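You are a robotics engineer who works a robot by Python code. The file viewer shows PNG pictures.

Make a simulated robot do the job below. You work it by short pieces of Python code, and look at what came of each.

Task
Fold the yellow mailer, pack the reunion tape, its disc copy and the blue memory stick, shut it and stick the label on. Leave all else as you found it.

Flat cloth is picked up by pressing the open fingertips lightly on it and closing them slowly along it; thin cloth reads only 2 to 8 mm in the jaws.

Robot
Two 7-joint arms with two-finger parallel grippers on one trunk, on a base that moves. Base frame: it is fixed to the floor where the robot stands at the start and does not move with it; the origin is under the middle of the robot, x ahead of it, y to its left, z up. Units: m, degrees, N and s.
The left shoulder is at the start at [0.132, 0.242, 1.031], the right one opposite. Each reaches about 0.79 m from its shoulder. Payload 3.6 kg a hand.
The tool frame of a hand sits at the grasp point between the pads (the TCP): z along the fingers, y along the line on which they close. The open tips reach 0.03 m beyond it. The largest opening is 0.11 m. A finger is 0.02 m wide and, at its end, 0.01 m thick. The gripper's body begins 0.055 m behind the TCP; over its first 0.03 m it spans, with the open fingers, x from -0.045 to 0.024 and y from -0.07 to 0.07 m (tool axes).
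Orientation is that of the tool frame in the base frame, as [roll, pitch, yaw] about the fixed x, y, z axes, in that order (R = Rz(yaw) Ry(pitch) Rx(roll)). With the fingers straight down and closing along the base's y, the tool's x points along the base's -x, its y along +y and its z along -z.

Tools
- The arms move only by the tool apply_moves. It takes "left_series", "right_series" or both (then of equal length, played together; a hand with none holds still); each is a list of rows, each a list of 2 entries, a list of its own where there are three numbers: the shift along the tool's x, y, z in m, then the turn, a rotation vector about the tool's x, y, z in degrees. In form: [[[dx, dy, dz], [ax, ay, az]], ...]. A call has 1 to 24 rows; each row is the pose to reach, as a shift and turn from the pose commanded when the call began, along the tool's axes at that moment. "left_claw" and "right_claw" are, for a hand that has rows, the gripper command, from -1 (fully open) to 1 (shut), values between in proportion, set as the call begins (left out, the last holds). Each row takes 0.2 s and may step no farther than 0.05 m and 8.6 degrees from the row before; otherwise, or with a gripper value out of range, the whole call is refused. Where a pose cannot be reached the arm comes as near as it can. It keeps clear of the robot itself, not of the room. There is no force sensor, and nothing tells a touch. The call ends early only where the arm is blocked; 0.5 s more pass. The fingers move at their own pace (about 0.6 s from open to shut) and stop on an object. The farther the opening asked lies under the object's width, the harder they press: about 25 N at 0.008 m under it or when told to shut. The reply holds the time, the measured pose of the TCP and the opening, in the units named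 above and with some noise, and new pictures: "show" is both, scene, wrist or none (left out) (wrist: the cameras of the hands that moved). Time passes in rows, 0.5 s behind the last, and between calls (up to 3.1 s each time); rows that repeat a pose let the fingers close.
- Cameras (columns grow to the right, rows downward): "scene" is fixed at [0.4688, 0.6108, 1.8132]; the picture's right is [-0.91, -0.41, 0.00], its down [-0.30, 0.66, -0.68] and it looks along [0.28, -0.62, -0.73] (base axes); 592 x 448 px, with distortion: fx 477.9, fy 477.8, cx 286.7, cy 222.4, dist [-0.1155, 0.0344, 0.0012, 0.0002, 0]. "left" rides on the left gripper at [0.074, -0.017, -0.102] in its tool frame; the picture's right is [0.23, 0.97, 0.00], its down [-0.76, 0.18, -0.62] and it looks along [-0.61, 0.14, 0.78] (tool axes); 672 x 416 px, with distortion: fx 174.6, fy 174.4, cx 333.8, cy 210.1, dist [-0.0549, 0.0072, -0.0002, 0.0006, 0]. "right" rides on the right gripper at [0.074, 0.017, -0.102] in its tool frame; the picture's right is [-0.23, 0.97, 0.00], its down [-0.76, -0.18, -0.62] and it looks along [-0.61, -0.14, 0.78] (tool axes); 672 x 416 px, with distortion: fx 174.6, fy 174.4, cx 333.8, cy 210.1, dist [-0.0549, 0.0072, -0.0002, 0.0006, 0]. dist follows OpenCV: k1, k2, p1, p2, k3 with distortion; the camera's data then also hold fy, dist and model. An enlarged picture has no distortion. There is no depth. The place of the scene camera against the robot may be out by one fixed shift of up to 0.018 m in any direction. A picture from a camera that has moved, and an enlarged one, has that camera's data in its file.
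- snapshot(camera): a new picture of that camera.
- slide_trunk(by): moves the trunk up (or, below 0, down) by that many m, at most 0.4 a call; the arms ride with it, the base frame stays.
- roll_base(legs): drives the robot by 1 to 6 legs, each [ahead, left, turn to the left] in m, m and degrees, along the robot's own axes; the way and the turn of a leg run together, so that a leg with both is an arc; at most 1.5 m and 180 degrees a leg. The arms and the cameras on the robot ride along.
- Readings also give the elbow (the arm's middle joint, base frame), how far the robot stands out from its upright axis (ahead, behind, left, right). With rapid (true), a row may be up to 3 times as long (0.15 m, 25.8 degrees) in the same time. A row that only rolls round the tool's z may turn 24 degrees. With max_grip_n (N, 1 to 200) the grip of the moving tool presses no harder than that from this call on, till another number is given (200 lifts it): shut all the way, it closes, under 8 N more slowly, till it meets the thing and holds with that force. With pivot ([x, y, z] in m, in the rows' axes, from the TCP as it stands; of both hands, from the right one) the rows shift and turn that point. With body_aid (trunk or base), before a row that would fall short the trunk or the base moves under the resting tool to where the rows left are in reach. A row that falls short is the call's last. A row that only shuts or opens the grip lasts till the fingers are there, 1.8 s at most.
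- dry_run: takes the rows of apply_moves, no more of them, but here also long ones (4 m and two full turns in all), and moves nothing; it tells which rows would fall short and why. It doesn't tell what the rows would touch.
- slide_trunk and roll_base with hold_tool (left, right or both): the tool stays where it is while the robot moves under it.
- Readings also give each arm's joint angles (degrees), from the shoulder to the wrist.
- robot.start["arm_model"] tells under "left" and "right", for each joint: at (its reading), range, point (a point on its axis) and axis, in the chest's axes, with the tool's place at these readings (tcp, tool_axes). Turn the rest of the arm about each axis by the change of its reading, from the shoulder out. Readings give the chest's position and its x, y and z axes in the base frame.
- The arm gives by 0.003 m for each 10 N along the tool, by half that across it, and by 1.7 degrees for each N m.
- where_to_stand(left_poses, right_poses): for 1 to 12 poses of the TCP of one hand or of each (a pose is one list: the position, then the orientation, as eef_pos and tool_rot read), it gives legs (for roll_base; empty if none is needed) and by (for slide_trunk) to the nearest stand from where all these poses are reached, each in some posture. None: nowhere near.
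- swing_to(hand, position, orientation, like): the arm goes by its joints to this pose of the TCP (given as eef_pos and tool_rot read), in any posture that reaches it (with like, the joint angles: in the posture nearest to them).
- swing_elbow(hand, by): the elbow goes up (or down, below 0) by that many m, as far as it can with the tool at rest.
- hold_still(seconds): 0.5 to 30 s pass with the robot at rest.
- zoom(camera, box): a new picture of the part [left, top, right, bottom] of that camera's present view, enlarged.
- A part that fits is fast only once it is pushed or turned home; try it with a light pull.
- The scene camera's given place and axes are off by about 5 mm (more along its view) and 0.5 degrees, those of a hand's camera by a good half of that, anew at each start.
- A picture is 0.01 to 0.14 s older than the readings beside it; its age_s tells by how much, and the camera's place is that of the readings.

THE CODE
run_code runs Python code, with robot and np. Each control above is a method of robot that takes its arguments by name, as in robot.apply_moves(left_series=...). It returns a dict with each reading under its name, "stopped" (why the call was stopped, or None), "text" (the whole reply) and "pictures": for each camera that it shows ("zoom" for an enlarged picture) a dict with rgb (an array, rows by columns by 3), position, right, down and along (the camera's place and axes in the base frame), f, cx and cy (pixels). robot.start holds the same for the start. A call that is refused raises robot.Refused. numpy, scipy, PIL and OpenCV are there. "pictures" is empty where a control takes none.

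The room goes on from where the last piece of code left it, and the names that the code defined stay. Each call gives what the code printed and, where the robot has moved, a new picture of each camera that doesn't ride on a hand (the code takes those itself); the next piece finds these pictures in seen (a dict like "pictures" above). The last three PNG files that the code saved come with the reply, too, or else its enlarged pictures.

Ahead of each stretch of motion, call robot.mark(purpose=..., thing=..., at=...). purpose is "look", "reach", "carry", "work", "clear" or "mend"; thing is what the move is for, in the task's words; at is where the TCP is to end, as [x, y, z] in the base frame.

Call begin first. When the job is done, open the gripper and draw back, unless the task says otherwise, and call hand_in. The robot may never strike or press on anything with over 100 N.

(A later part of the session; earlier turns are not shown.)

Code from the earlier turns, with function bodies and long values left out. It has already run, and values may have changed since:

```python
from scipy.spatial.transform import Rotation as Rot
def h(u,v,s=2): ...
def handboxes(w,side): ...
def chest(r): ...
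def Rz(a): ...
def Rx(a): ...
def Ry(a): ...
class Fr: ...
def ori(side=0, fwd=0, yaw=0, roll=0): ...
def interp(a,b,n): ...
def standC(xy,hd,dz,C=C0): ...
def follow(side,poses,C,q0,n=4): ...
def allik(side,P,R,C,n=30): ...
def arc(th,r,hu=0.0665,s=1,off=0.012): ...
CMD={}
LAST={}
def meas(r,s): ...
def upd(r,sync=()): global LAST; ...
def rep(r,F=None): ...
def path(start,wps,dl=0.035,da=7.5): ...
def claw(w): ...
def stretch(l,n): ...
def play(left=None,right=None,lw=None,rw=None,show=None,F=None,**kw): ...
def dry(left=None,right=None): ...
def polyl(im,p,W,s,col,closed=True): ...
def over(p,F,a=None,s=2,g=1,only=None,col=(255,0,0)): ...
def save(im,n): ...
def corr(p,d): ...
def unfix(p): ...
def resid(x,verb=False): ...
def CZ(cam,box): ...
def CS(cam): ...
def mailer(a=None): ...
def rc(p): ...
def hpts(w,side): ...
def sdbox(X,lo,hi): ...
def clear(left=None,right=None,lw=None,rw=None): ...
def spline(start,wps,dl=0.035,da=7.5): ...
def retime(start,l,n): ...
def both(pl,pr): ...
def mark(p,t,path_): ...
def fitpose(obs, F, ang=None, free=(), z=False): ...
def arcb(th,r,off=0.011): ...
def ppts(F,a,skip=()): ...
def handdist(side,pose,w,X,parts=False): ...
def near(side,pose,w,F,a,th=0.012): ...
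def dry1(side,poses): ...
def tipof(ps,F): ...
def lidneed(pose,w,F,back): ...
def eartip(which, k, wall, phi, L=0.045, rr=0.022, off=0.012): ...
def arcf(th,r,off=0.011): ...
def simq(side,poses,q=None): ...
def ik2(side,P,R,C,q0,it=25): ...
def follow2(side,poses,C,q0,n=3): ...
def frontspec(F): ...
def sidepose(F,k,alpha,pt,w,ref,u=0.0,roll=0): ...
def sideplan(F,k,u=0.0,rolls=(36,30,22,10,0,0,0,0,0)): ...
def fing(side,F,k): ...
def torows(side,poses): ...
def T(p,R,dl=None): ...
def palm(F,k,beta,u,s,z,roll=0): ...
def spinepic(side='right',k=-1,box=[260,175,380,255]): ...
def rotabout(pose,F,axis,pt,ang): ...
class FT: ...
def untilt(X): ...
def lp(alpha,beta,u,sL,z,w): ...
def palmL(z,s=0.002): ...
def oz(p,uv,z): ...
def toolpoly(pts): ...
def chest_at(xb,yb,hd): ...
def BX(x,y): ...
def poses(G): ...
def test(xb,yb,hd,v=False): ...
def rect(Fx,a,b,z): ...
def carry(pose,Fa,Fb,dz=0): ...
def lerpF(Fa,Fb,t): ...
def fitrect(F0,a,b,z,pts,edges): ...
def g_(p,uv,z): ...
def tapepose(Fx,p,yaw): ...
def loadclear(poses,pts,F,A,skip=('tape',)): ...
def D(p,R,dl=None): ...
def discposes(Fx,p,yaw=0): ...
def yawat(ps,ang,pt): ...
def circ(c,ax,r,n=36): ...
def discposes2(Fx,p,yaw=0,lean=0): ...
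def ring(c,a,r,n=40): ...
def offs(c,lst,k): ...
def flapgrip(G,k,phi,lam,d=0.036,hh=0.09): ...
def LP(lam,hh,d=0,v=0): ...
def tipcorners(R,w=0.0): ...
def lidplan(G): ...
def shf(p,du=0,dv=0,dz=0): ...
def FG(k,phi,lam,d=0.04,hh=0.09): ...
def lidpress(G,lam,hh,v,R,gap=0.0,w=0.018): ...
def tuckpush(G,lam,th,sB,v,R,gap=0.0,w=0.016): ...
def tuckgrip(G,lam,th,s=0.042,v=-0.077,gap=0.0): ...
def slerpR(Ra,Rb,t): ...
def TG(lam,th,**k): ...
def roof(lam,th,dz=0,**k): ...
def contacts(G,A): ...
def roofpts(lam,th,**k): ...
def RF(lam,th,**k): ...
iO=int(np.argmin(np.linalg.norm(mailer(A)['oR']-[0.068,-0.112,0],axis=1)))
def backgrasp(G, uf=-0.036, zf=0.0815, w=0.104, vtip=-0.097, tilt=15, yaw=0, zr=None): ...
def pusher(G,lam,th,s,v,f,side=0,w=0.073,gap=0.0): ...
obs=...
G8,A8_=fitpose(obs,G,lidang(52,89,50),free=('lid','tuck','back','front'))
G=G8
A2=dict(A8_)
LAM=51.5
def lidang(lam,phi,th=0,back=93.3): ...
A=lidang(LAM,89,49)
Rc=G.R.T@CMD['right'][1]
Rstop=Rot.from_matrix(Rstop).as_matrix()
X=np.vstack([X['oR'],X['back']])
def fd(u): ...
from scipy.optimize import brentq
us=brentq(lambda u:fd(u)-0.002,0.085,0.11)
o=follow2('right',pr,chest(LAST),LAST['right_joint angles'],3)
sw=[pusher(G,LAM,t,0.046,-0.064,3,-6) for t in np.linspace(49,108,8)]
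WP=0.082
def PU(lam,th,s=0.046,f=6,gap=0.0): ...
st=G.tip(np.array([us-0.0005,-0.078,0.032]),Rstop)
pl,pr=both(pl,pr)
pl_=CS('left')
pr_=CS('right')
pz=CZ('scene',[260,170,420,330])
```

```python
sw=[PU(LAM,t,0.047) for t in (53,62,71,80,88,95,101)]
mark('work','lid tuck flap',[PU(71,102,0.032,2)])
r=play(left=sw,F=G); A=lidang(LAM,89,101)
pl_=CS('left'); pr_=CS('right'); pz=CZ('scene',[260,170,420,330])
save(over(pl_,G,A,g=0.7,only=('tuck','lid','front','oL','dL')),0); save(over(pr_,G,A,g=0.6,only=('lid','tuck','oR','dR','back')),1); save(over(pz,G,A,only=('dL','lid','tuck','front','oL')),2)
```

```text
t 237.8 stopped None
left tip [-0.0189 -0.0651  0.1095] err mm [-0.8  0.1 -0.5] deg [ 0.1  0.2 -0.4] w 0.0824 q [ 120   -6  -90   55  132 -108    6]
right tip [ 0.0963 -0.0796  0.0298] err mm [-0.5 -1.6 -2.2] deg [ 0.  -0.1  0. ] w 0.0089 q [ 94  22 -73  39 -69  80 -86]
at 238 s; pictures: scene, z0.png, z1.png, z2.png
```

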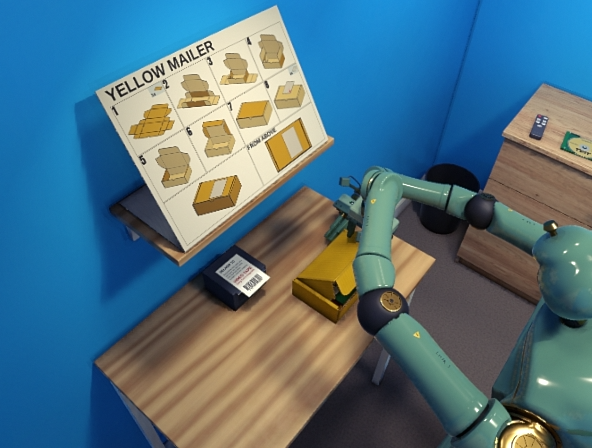

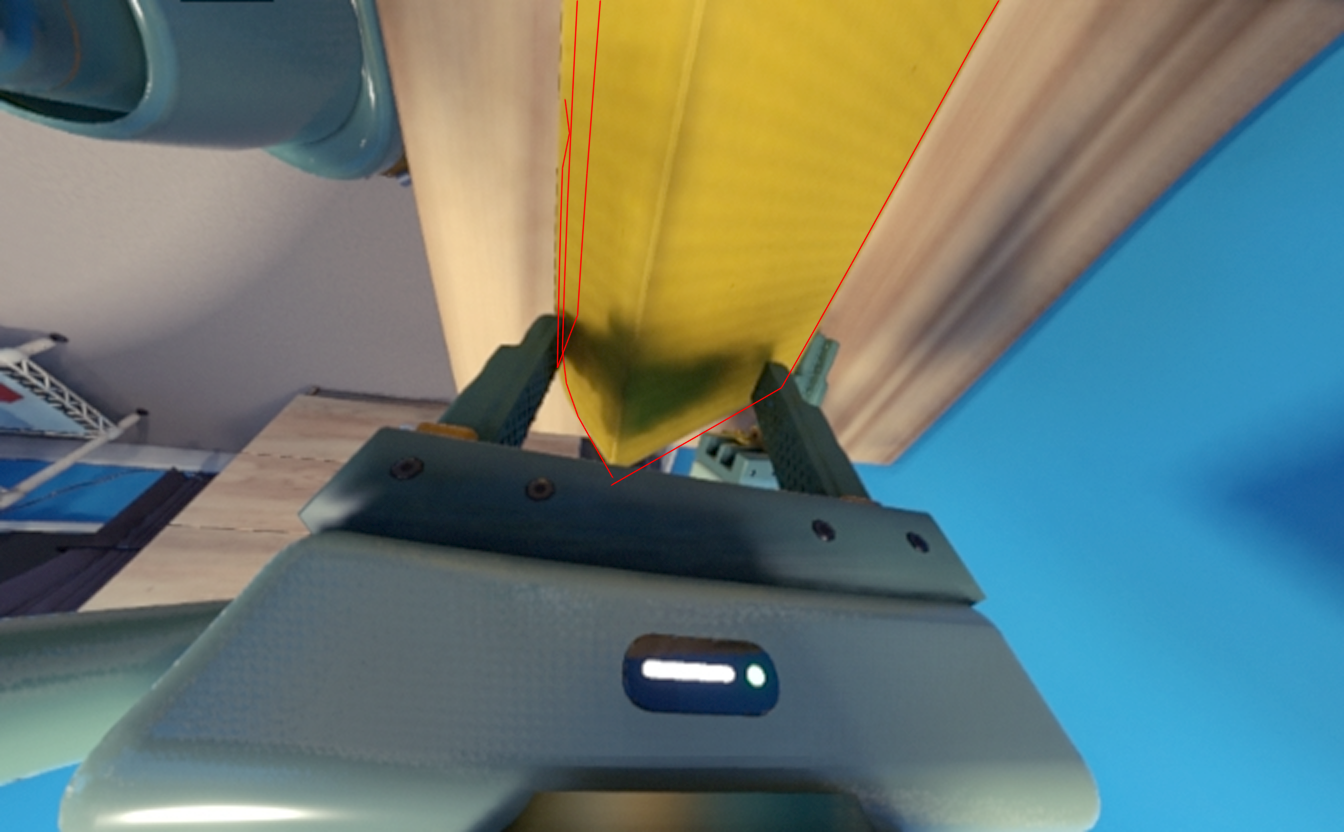

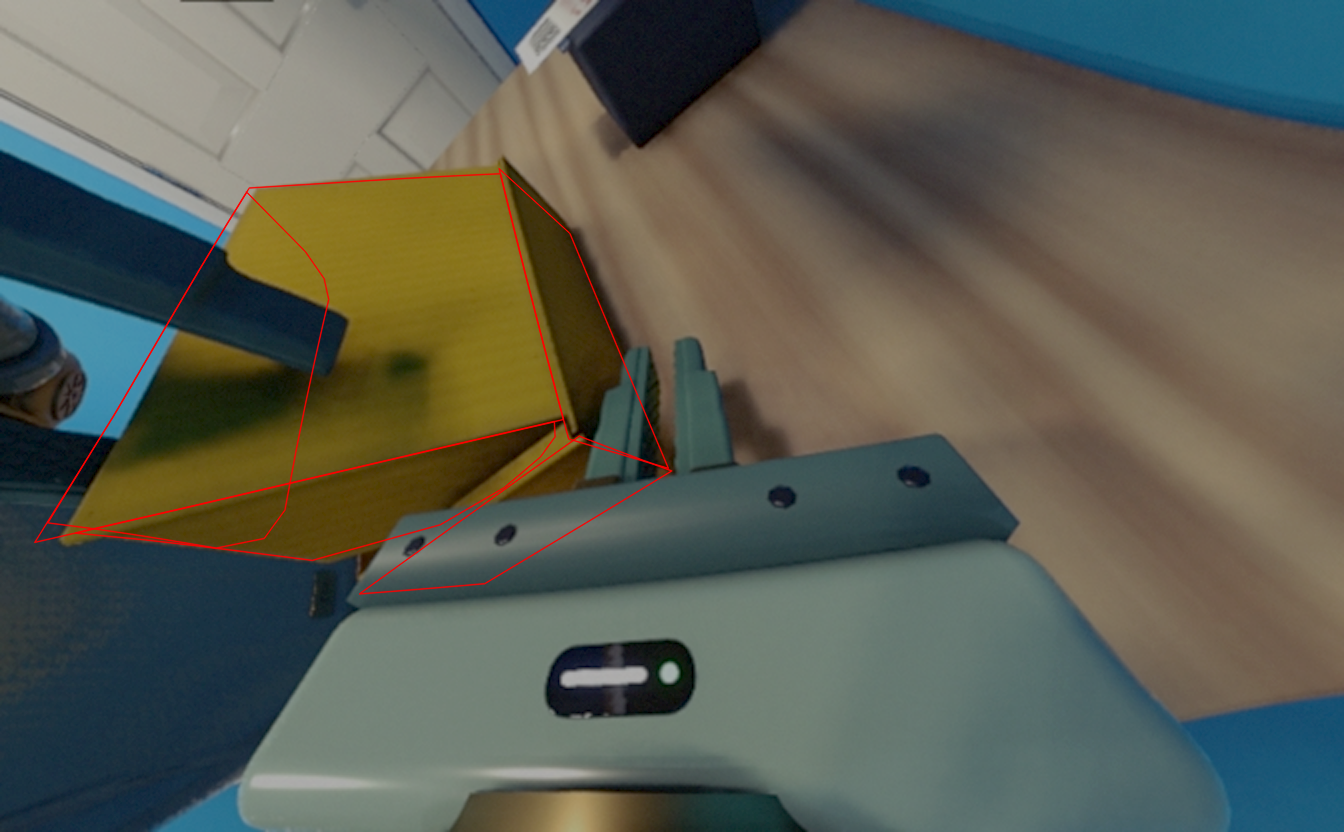

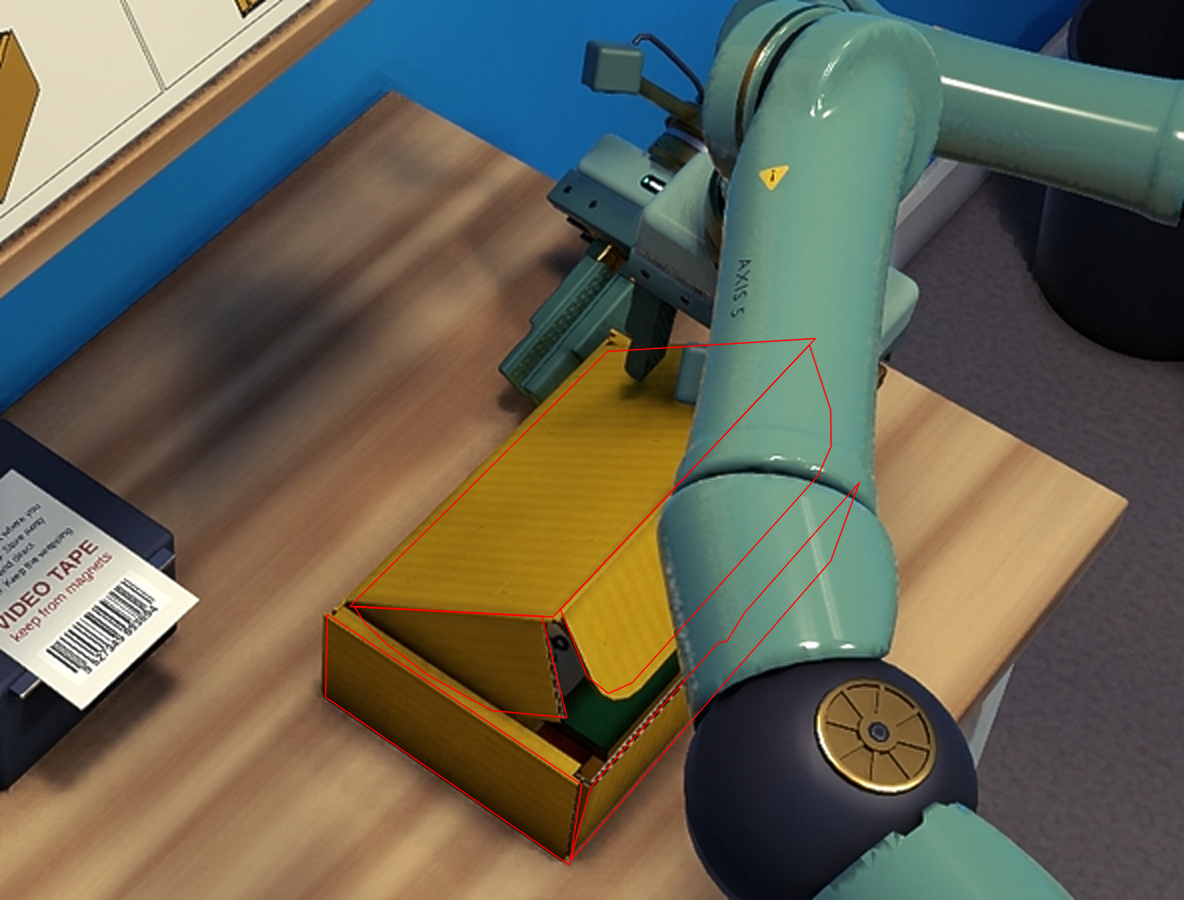

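```python
obs=[(pl_,h(614,470),('lid',1)),
 (pr_,h(566,418),('lid',0)),(pr_,h(62,543),('lid',1)),(pr_,h(257,188),('lid',2)),(pr_,h(503,168),('lid',3)),
 (pz,h(348,603),('lid',3)),(pz,h(556,622),('lid',2)),(pz,h(324,697),('back',3)),(pz,h(586,785),('front',5)),(pz,h(568,862),('front',6)),(pz,h(612,698),('tuck',5)),(pz,h(635,690),('tuck',4)),(pz,h(603,346),('lid',0))]
G9,A9_=fitpose(obs,G,lidang(53,89,95),free=('lid','tuck','back','front'))
contacts(G9,A9_); print(mailer(A9_)['front'][1].round(4),mailer(A9_)['tuck'][[0,3]].round(4))
save(over(pl_,G9,A9_,g=0.7,only=('tuck','lid','front','oL','dL')),0); save(over(pr_,G9,A9_,g=0.6,only=('lid','tuck','oR','dR','back')),1)
pz2=CZ('scene',[315,260,365,320]); save(over(pz2,G9,A9_,only=('dL','lid','tuck','front','oL')),2)
```

```text
shift [0.0007 0.0005 0.    ] yaw -14.71 {'lid': np.float64(51.6), 'tuck': np.float64(96.1), 'back': np.float64(91.7), 'front': np.float64(87.0)} res [-1.4  3.   0.4 -1.2  0.2 -0.8  0.   1.8 -0.4  1.2 -1.6  0.2 -2.   0.   1.7 -1.1 -0.1  0.2 -0.2 -0.9 -0.3  0.6  0.3 -0.4 -0.2  1.5]
hh 0.0643 gap 0.0105 | s 0.0439 gap -0.0048 | lam 53.3 th 96.1 [ 0.0657 -0.      0.0653] v -0.0654
[-0.0719 -0.1078  0.0648] [[-0.0406 -0.0946  0.1447]
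 [-0.0699 -0.0732  0.0952]]
at 238 s; pictures: z0.png, z1.png, z2.png
```

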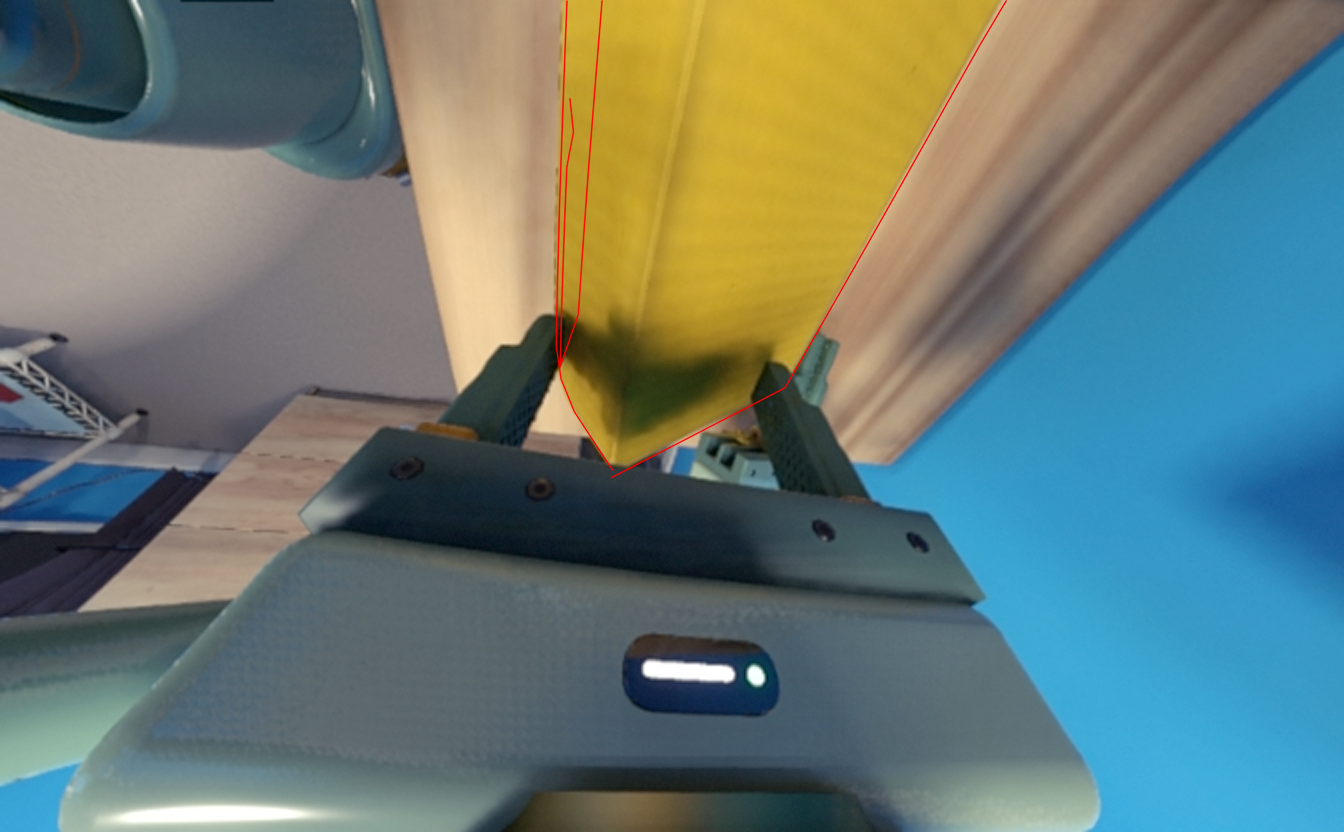

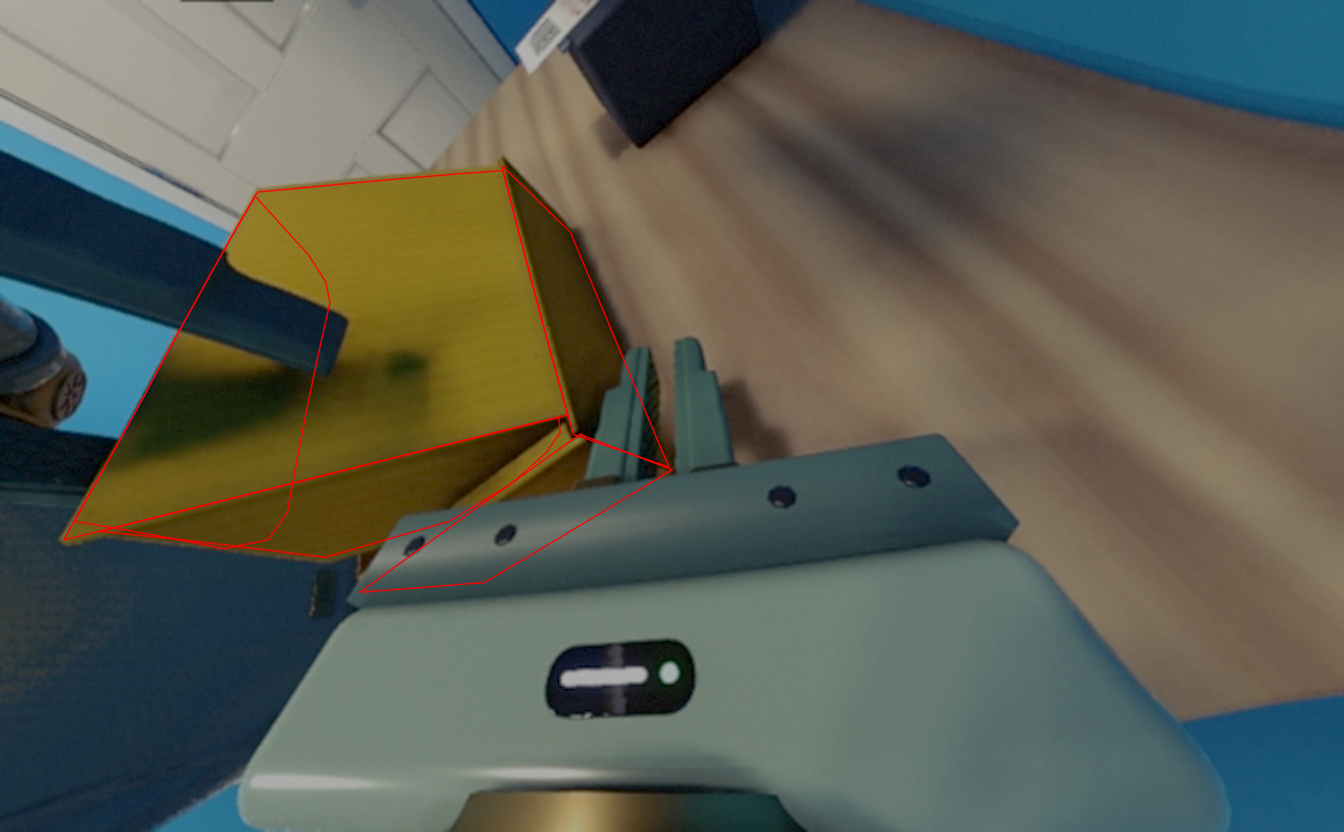

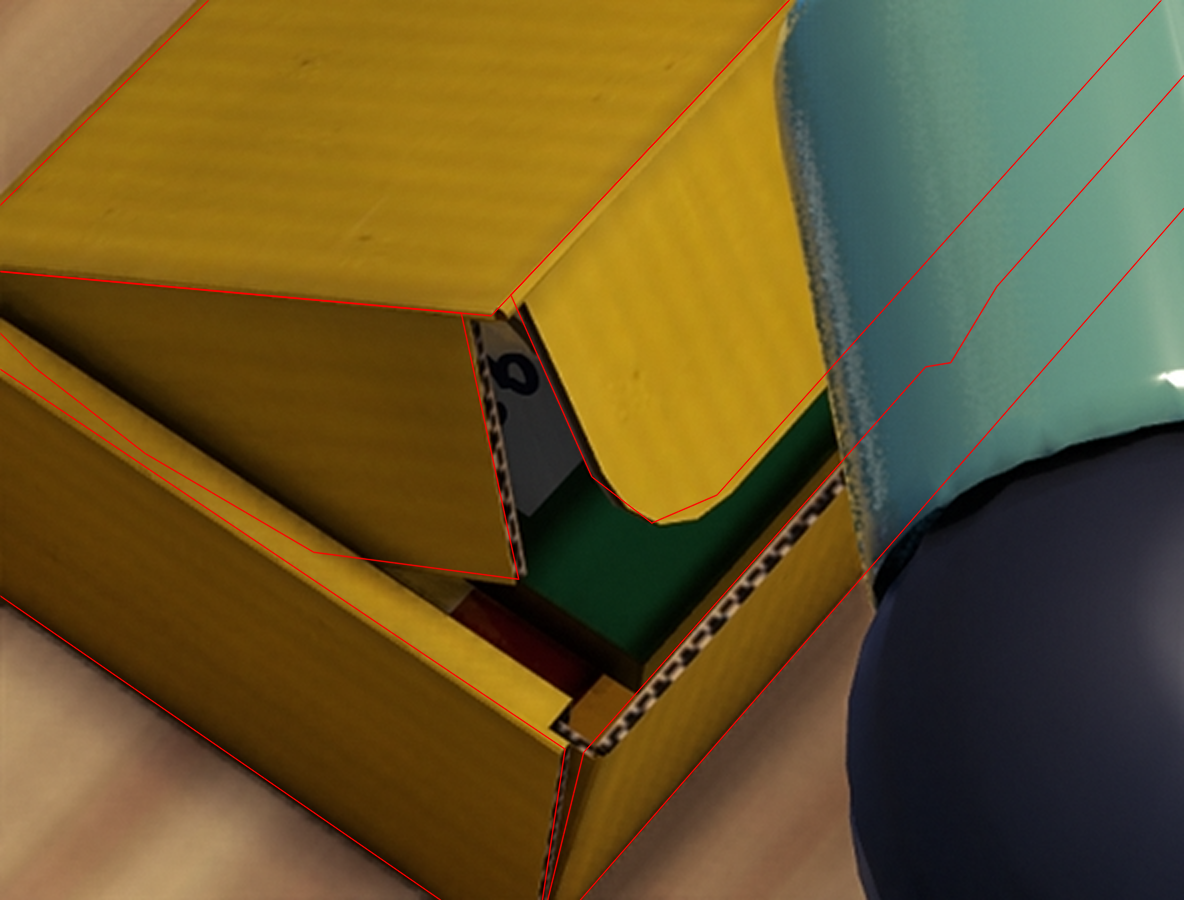

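```python
G=G9; F=G; A2=dict(A9_); HNG=mailer(A2)['lid'][0]*[1,0,1]
def lidang(lam,phi,th=0,back=91.7):
    a=dict(A2); a.update(back=back,lid=lam+90-back,dR=phi,dL=phi,tuck=th); return a
CT=dict(hh=0.06,s=0.044,v=-0.065,gl=0.0005,gt=-0.003)
OFF=G.R@np.array([0.0008,0,0.0005])
def close(lam,th,s,w=0.0824,side=-5,gap=0.0):
    f_=lambda hh:np.linalg.norm(np.subtract(*roofpts(lam,th,hh=hh,s=s,gl=CT['gl']+gap)))-w
    hh=brentq(f_,0.0,0.11); a,b=roofpts(lam,th,hh=hh,s=s,gl=CT['gl']+gap); d=b-a; f=-np.degrees(np.arctan2(d[2],-d[0]))
    p=G.tip((a+b)/2,ori(side,f,0,90)); return (p[0]+OFF,p[1]),hh,f
ST=[(53.3,100,0.044,0.005),(54.5,104,0.043,0.001),(57,106.5,0.042,0),(59.5,107,0.04,0),(62,107,0.039,0),(64.5,106,0.037,0),(67,104.5,0.035,0),(70,102,0.032,0),(72.5,99,0.029,0)]
CL=[]
for l,th,s,g in ST:
    p,hh,f=close(l,th,s,gap=g); CL.append(p); print(l,th,'hh %.3f f %.1f'%(hh,f),tipof(p,G).round(4),'tuck tip',mailer(lidang(l,89,th))['tuck'][3][[0,2]].round(4),'finger',roofpts(l,th,s=s)[1][[0,2]].round(4))
clear(CL,None,0.0824,0.009); dry(CL)
mark('work','lid and tuck flap',CL)
r=play(left=CL[:5],F=G); A=lidang(62,89,107)
pr_=CS('right'); pl_=CS('left'); pz2=CZ('scene',[315,260,365,320])
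save(over(pl_,G,A,g=0.7,only=('tuck','lid','front','oL','dL')),0); save(over(pr_,G,A,g=0.6,only=('lid','tuck','oR','dR','back')),1); save(over(pz2,G,A,only=('dL','lid','tuck','front','oL')),2)
```

```text
53.3 100 hh 0.055 f -0.8 [-0.0158 -0.065   0.1039] tuck tip [-0.0665  0.0933] finger [-0.0578  0.104 ]
54.5 104 hh 0.049 f -4.5 [-0.0134 -0.065   0.0986] tuck tip [-0.0633  0.0889] finger [-0.0553  0.1013]
57 106.5 hh 0.046 f -4.0 [-0.0127 -0.065   0.0941] tuck tip [-0.0619  0.0825] finger [-0.0546  0.0965]
59.5 107 hh 0.045 f -3.1 [-0.0131 -0.065   0.0913] tuck tip [-0.062   0.0768] finger [-0.055   0.0931]
62 107 hh 0.045 f -1.4 [-0.014  -0.065   0.0883] tuck tip [-0.0624  0.0712] finger [-0.0559  0.0888]
64.5 106 hh 0.045 f -0.2 [-0.0152 -0.065   0.0859] tuck tip [-0.0635  0.0658] finger [-0.0572  0.0855]
67 104.5 hh 0.046 f 1.1 [-0.0166 -0.065   0.0834] tuck tip [-0.0649  0.0604] finger [-0.0586  0.0821]
70 102 hh 0.047 f 2.2 [-0.0185 -0.065   0.0807] tuck tip [-0.0669  0.0538] finger [-0.0605  0.0786]
72.5 99 hh 0.048 f 2.9 [-0.0202 -0.065   0.0787] tuck tip [-0.0693  0.0484] finger [-0.0622  0.0761]
n 9 {'Lshelf': (0.0497, 1)}
every row is in reach
t 239.1 stopped None
left tip [-0.0142 -0.0652  0.0923] err mm [-0.7  0.   4. ] deg [-0.3 -0.9 -0.1] w 0.0823 q [ 118  -11  -89   42  137 -113    1]
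right tip [ 0.0953 -0.08    0.0298] err mm [-0.9 -1.5 -2.2] deg [-0.  -0.1  0.1] w 0.0084 q [ 93  22 -73  39 -69  80 -86]
at 239 s; pictures: scene, z0.png, z1.png, z2.png
```

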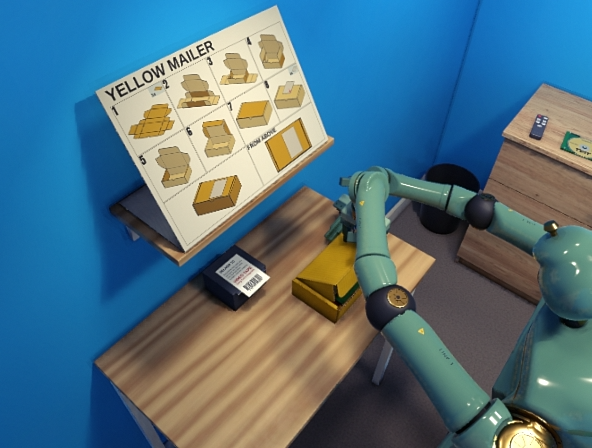

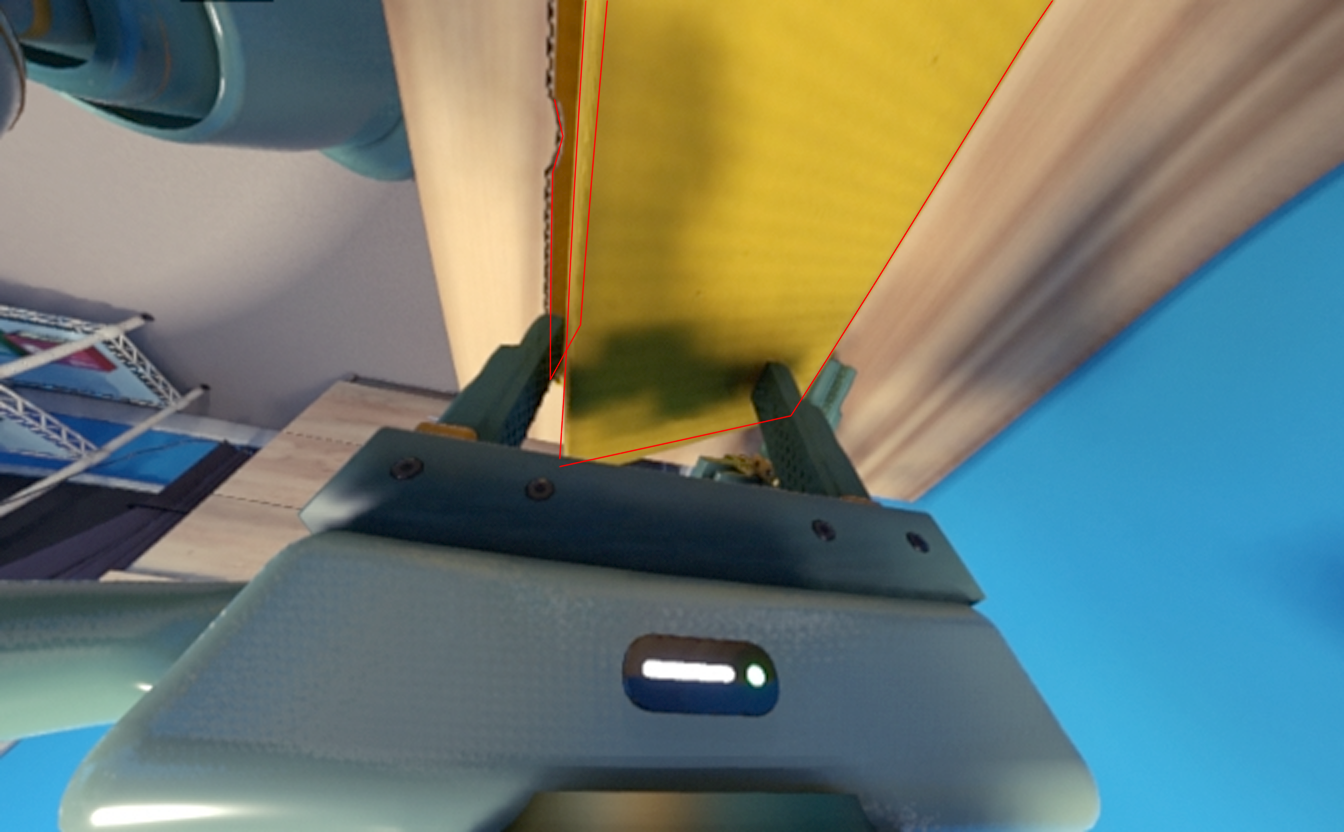

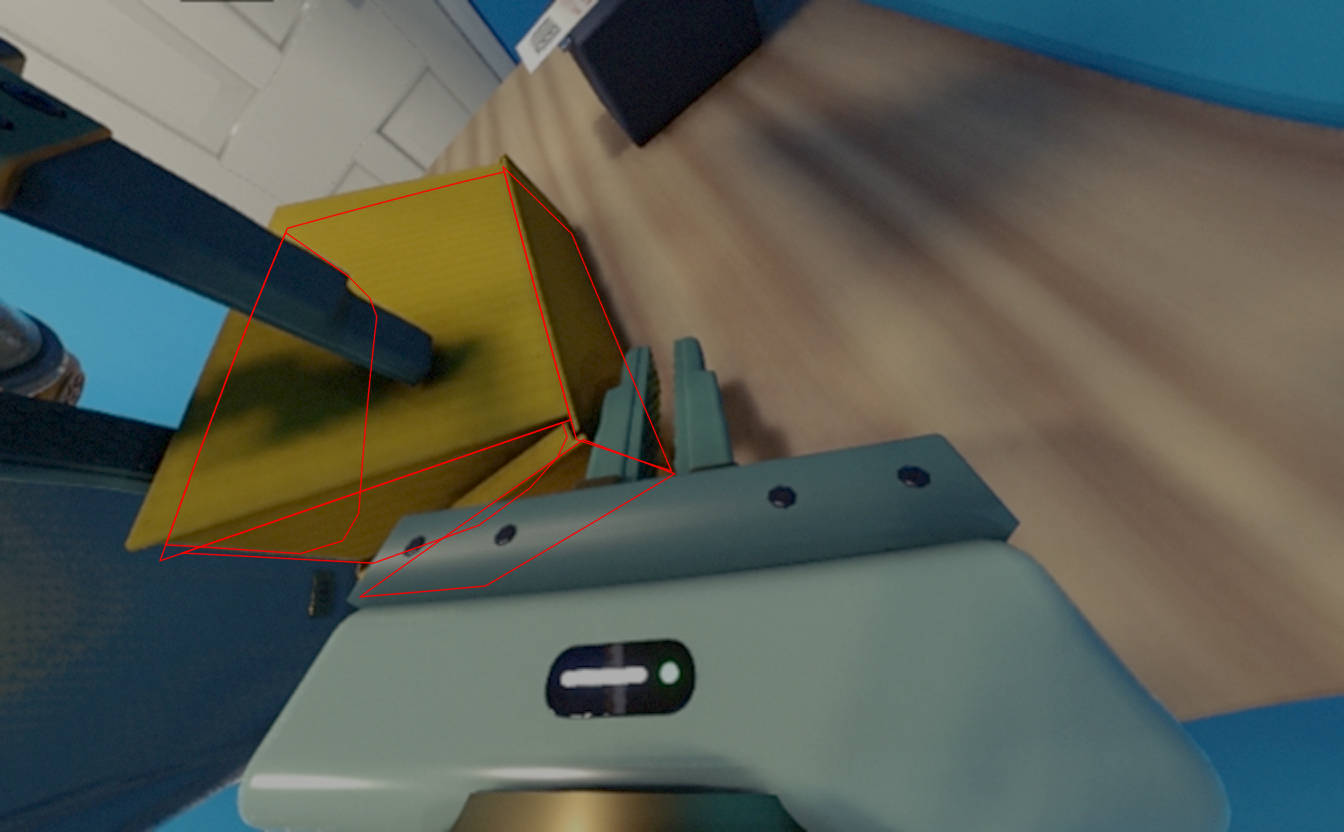

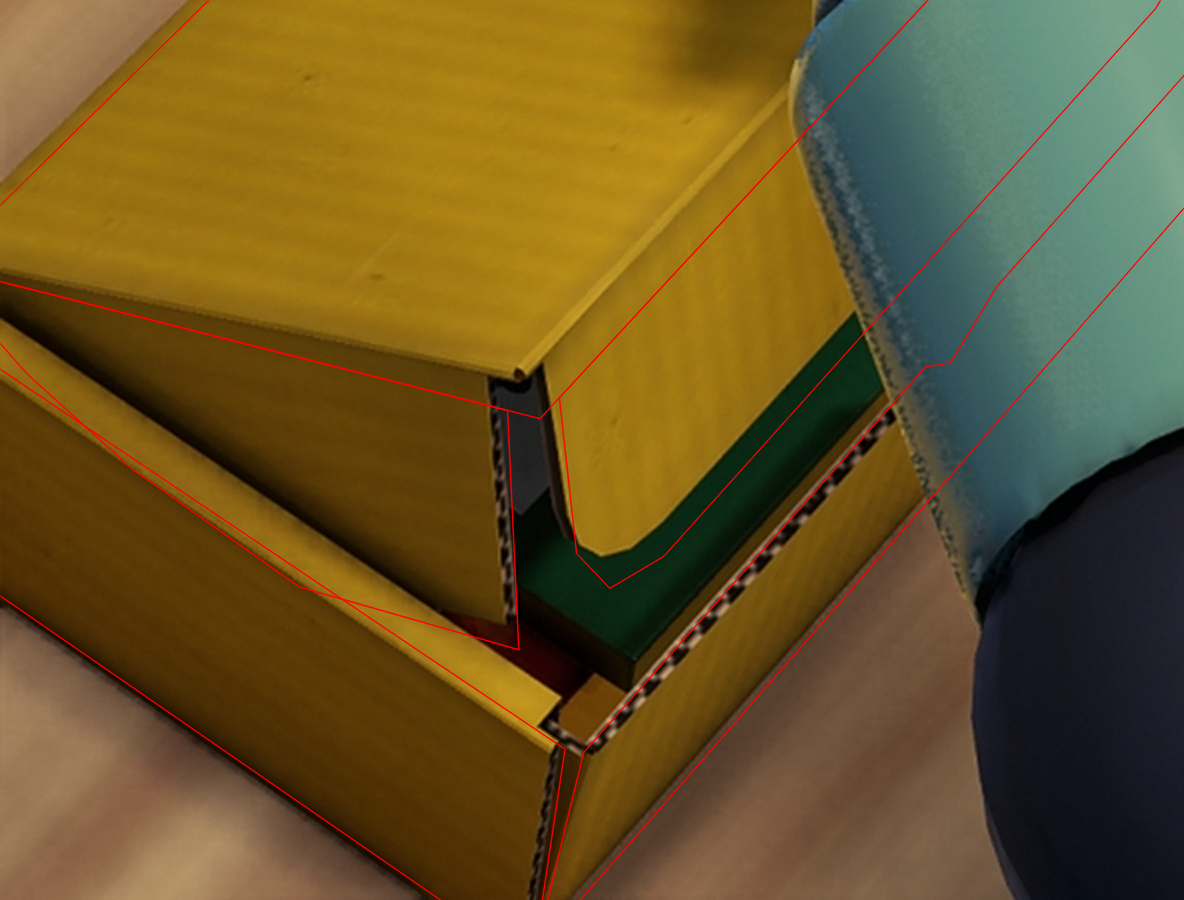

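```python
CL2=[shf(CL[5],-0.001,0,-0.001),shf(CL[6],-0.001,0,-0.002),shf(CL[7],-0.0005,0,-0.003)]
r=play(left=CL2,F=G); A=lidang(69,89,103)
pr_=CS('right'); pl_=CS('left'); pz2=CZ('scene',[315,260,365,320])
save(over(pl_,G,A,g=0.7,only=('tuck','lid','front','oL','dL')),0); save(over(pr_,G,A,g=0.6,only=('lid','tuck','oR','dR','back')),1); save(over(pz2,G,A,only=('dL','lid','tuck','front','oL')),2)
```

```text
t 240.2 stopped None
left tip [-0.0191 -0.0645  0.0805] err mm [-0.7  0.7  2.8] deg [-0.3 -1.2  0.1] w 0.0832 q [ 117   -7  -90   53  131 -107    4]
right tip [ 0.0955 -0.08    0.0298] err mm [-0.8 -1.5 -2.2] deg [ 0.  -0.1 -0.1] w 0.0085 q [ 93  22 -73  39 -69  80 -86]
at 240 s; pictures: scene, z0.png, z1.png, z2.png
```

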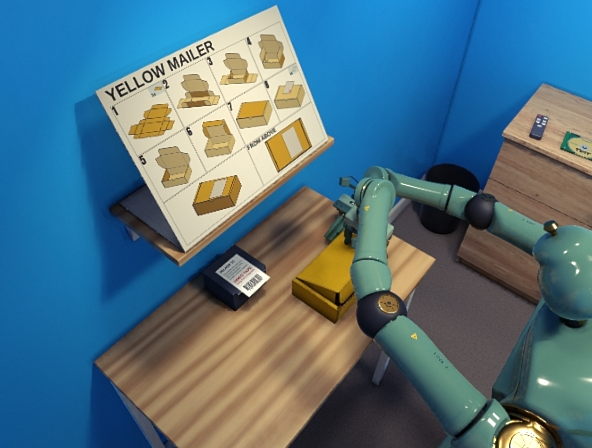

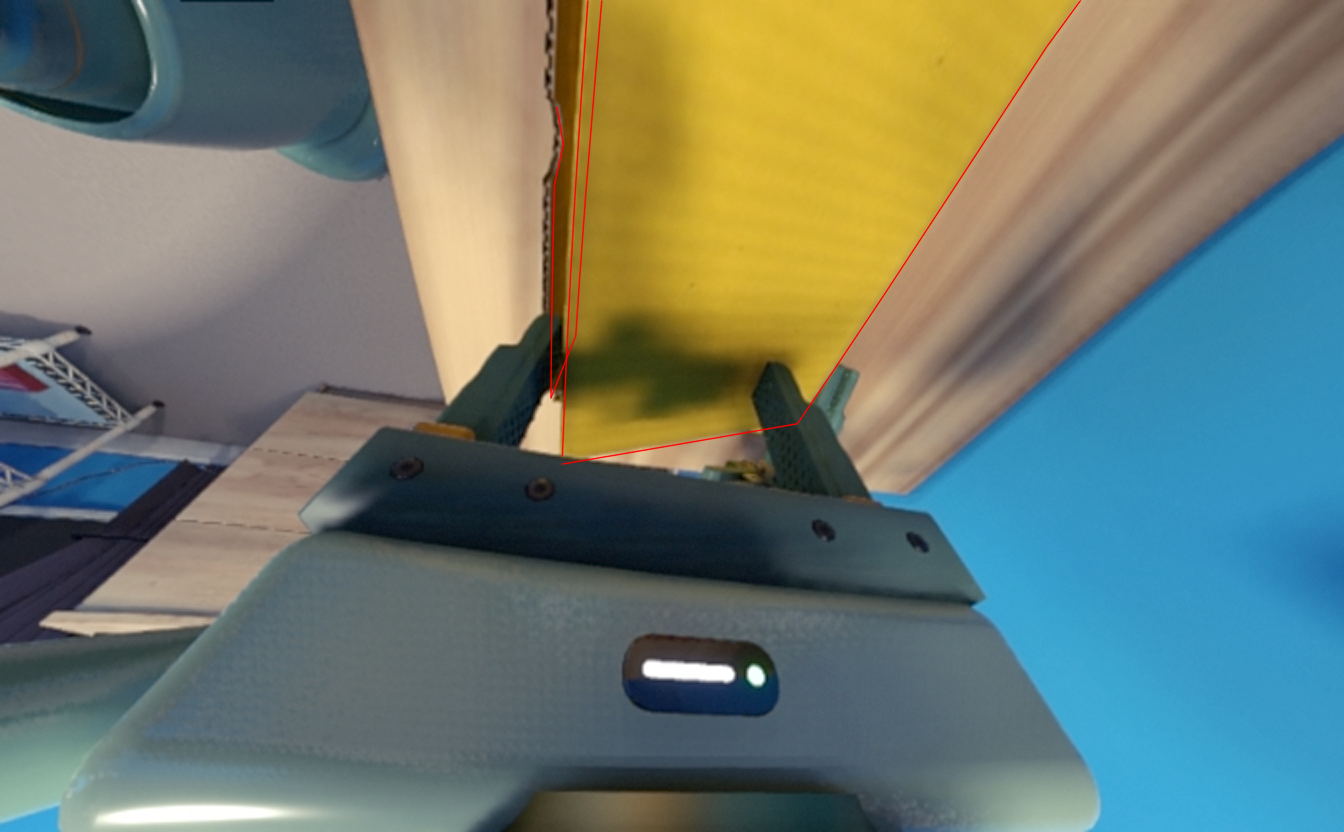

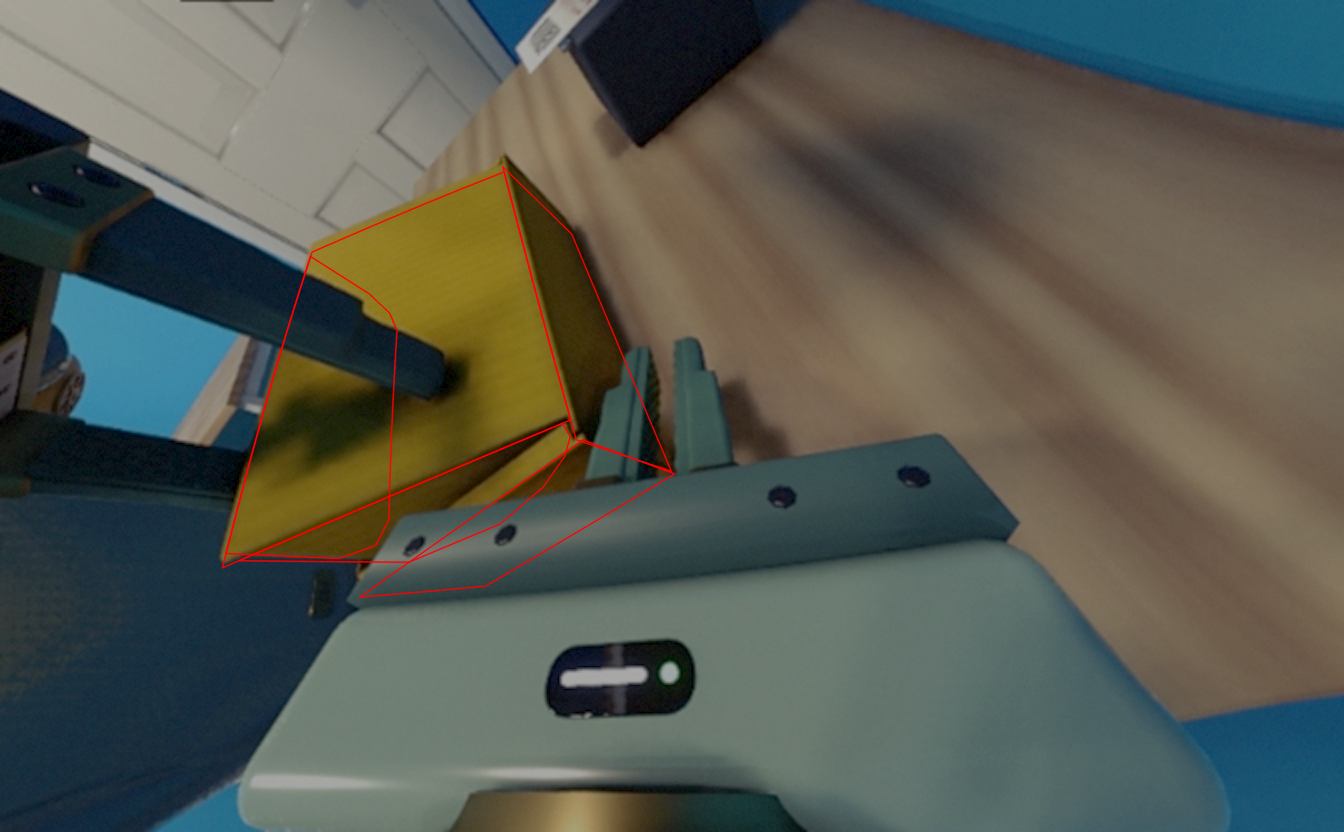

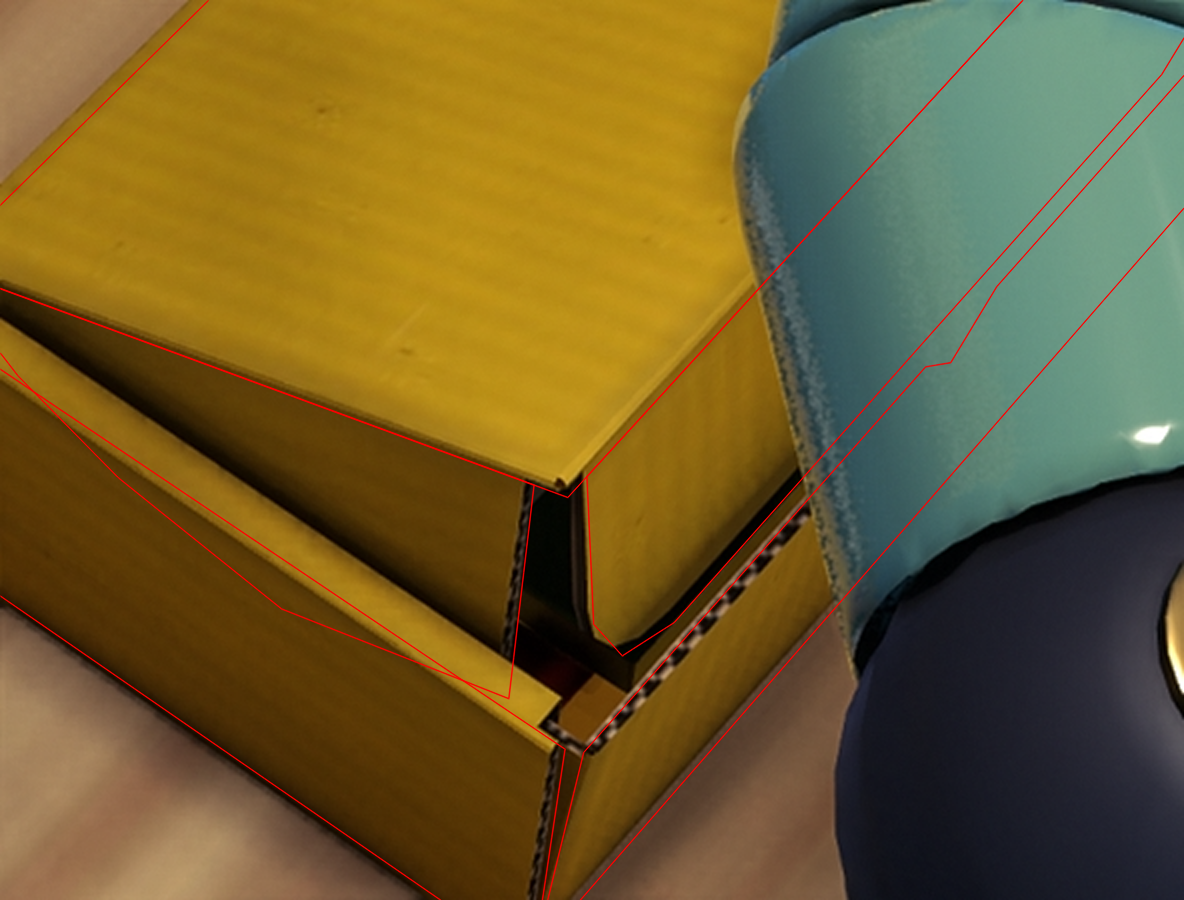

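```python
def close2(lam,uf,zf,w=0.0826,side=-5,dz=0.0):
    b=np.array([uf,CT['v'],zf]); hh=brentq(lambda hh:np.linalg.norm(LP(lam,hh,-CT['gl'],CT['v'])-b)-w,0.0,0.11)
    a=LP(lam,hh,-CT['gl'],CT['v'])+[0,0,dz]; d=b-a; f=-np.degrees(np.arctan2(d[2],-d[0]))
    p=G.tip((a+b)/2,ori(side,f,0,90)); return (p[0]+OFF,p[1]),hh,f
CL3=[]
for l,uf,zf in ((73,-0.0635,0.0755),(77,-0.0675,0.0755),(81,-0.071,0.0755),(85,-0.073,0.0755),(88.5,-0.074,0.0755),(91.5,-0.074,0.0755)):
    p,hh,f=close2(l,uf,zf,dz=-0.004); CL3.append(p); print(l,'hh %.3f f %.1f'%(hh,f),tipof(p,G).round(4))
clear(CL3,None,0.0824,0.009); dry(CL3)
r=play(left=CL3[:3],F=G); A=lidang(81,89,95)
pr_=CS('right'); pl_=CS('left'); pz2=CZ('scene',[315,260,365,320])
save(over(pl_,G,A,g=0.7,only=('tuck','lid','front','oL','dL')),0); save(over(pr_,G,A,g=0.6,only=('lid','tuck','oR','dR','back')),1); save(over(pz2,G,A,only=('dL','lid','tuck','front','oL')),2)
```

```text
73 hh 0.049 f 0.5 [-0.0215 -0.065   0.0763]
77 hh 0.052 f -1.4 [-0.0254 -0.065   0.075 ]
81 hh 0.055 f -3.5 [-0.0289 -0.065   0.0735]
85 hh 0.057 f -6.0 [-0.031  -0.065   0.0716]
88.5 hh 0.058 f -8.4 [-0.0321 -0.065   0.0699]
91.5 hh 0.058 f -10.5 [-0.0323 -0.065   0.0684]
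n 6 {'Lshelf': (0.0487, 5)}
every row is in reach
t 241.1 stopped None
left tip [-0.0274 -0.0645  0.0775] err mm [0.8 0.5 4.1] deg [-0.7 -1.4 -0.1] w 0.083 q [ 116   -9  -89   48  137 -111    4]
right tip [ 0.0954 -0.0798  0.0296] err mm [-0.8 -1.3 -2.4] deg [ 0.1 -0.2  0. ] w 0.0091 q [ 93  22 -73  40 -69  80 -86]
at 241 s; pictures: scene, z0.png, z1.png, z2.png
```

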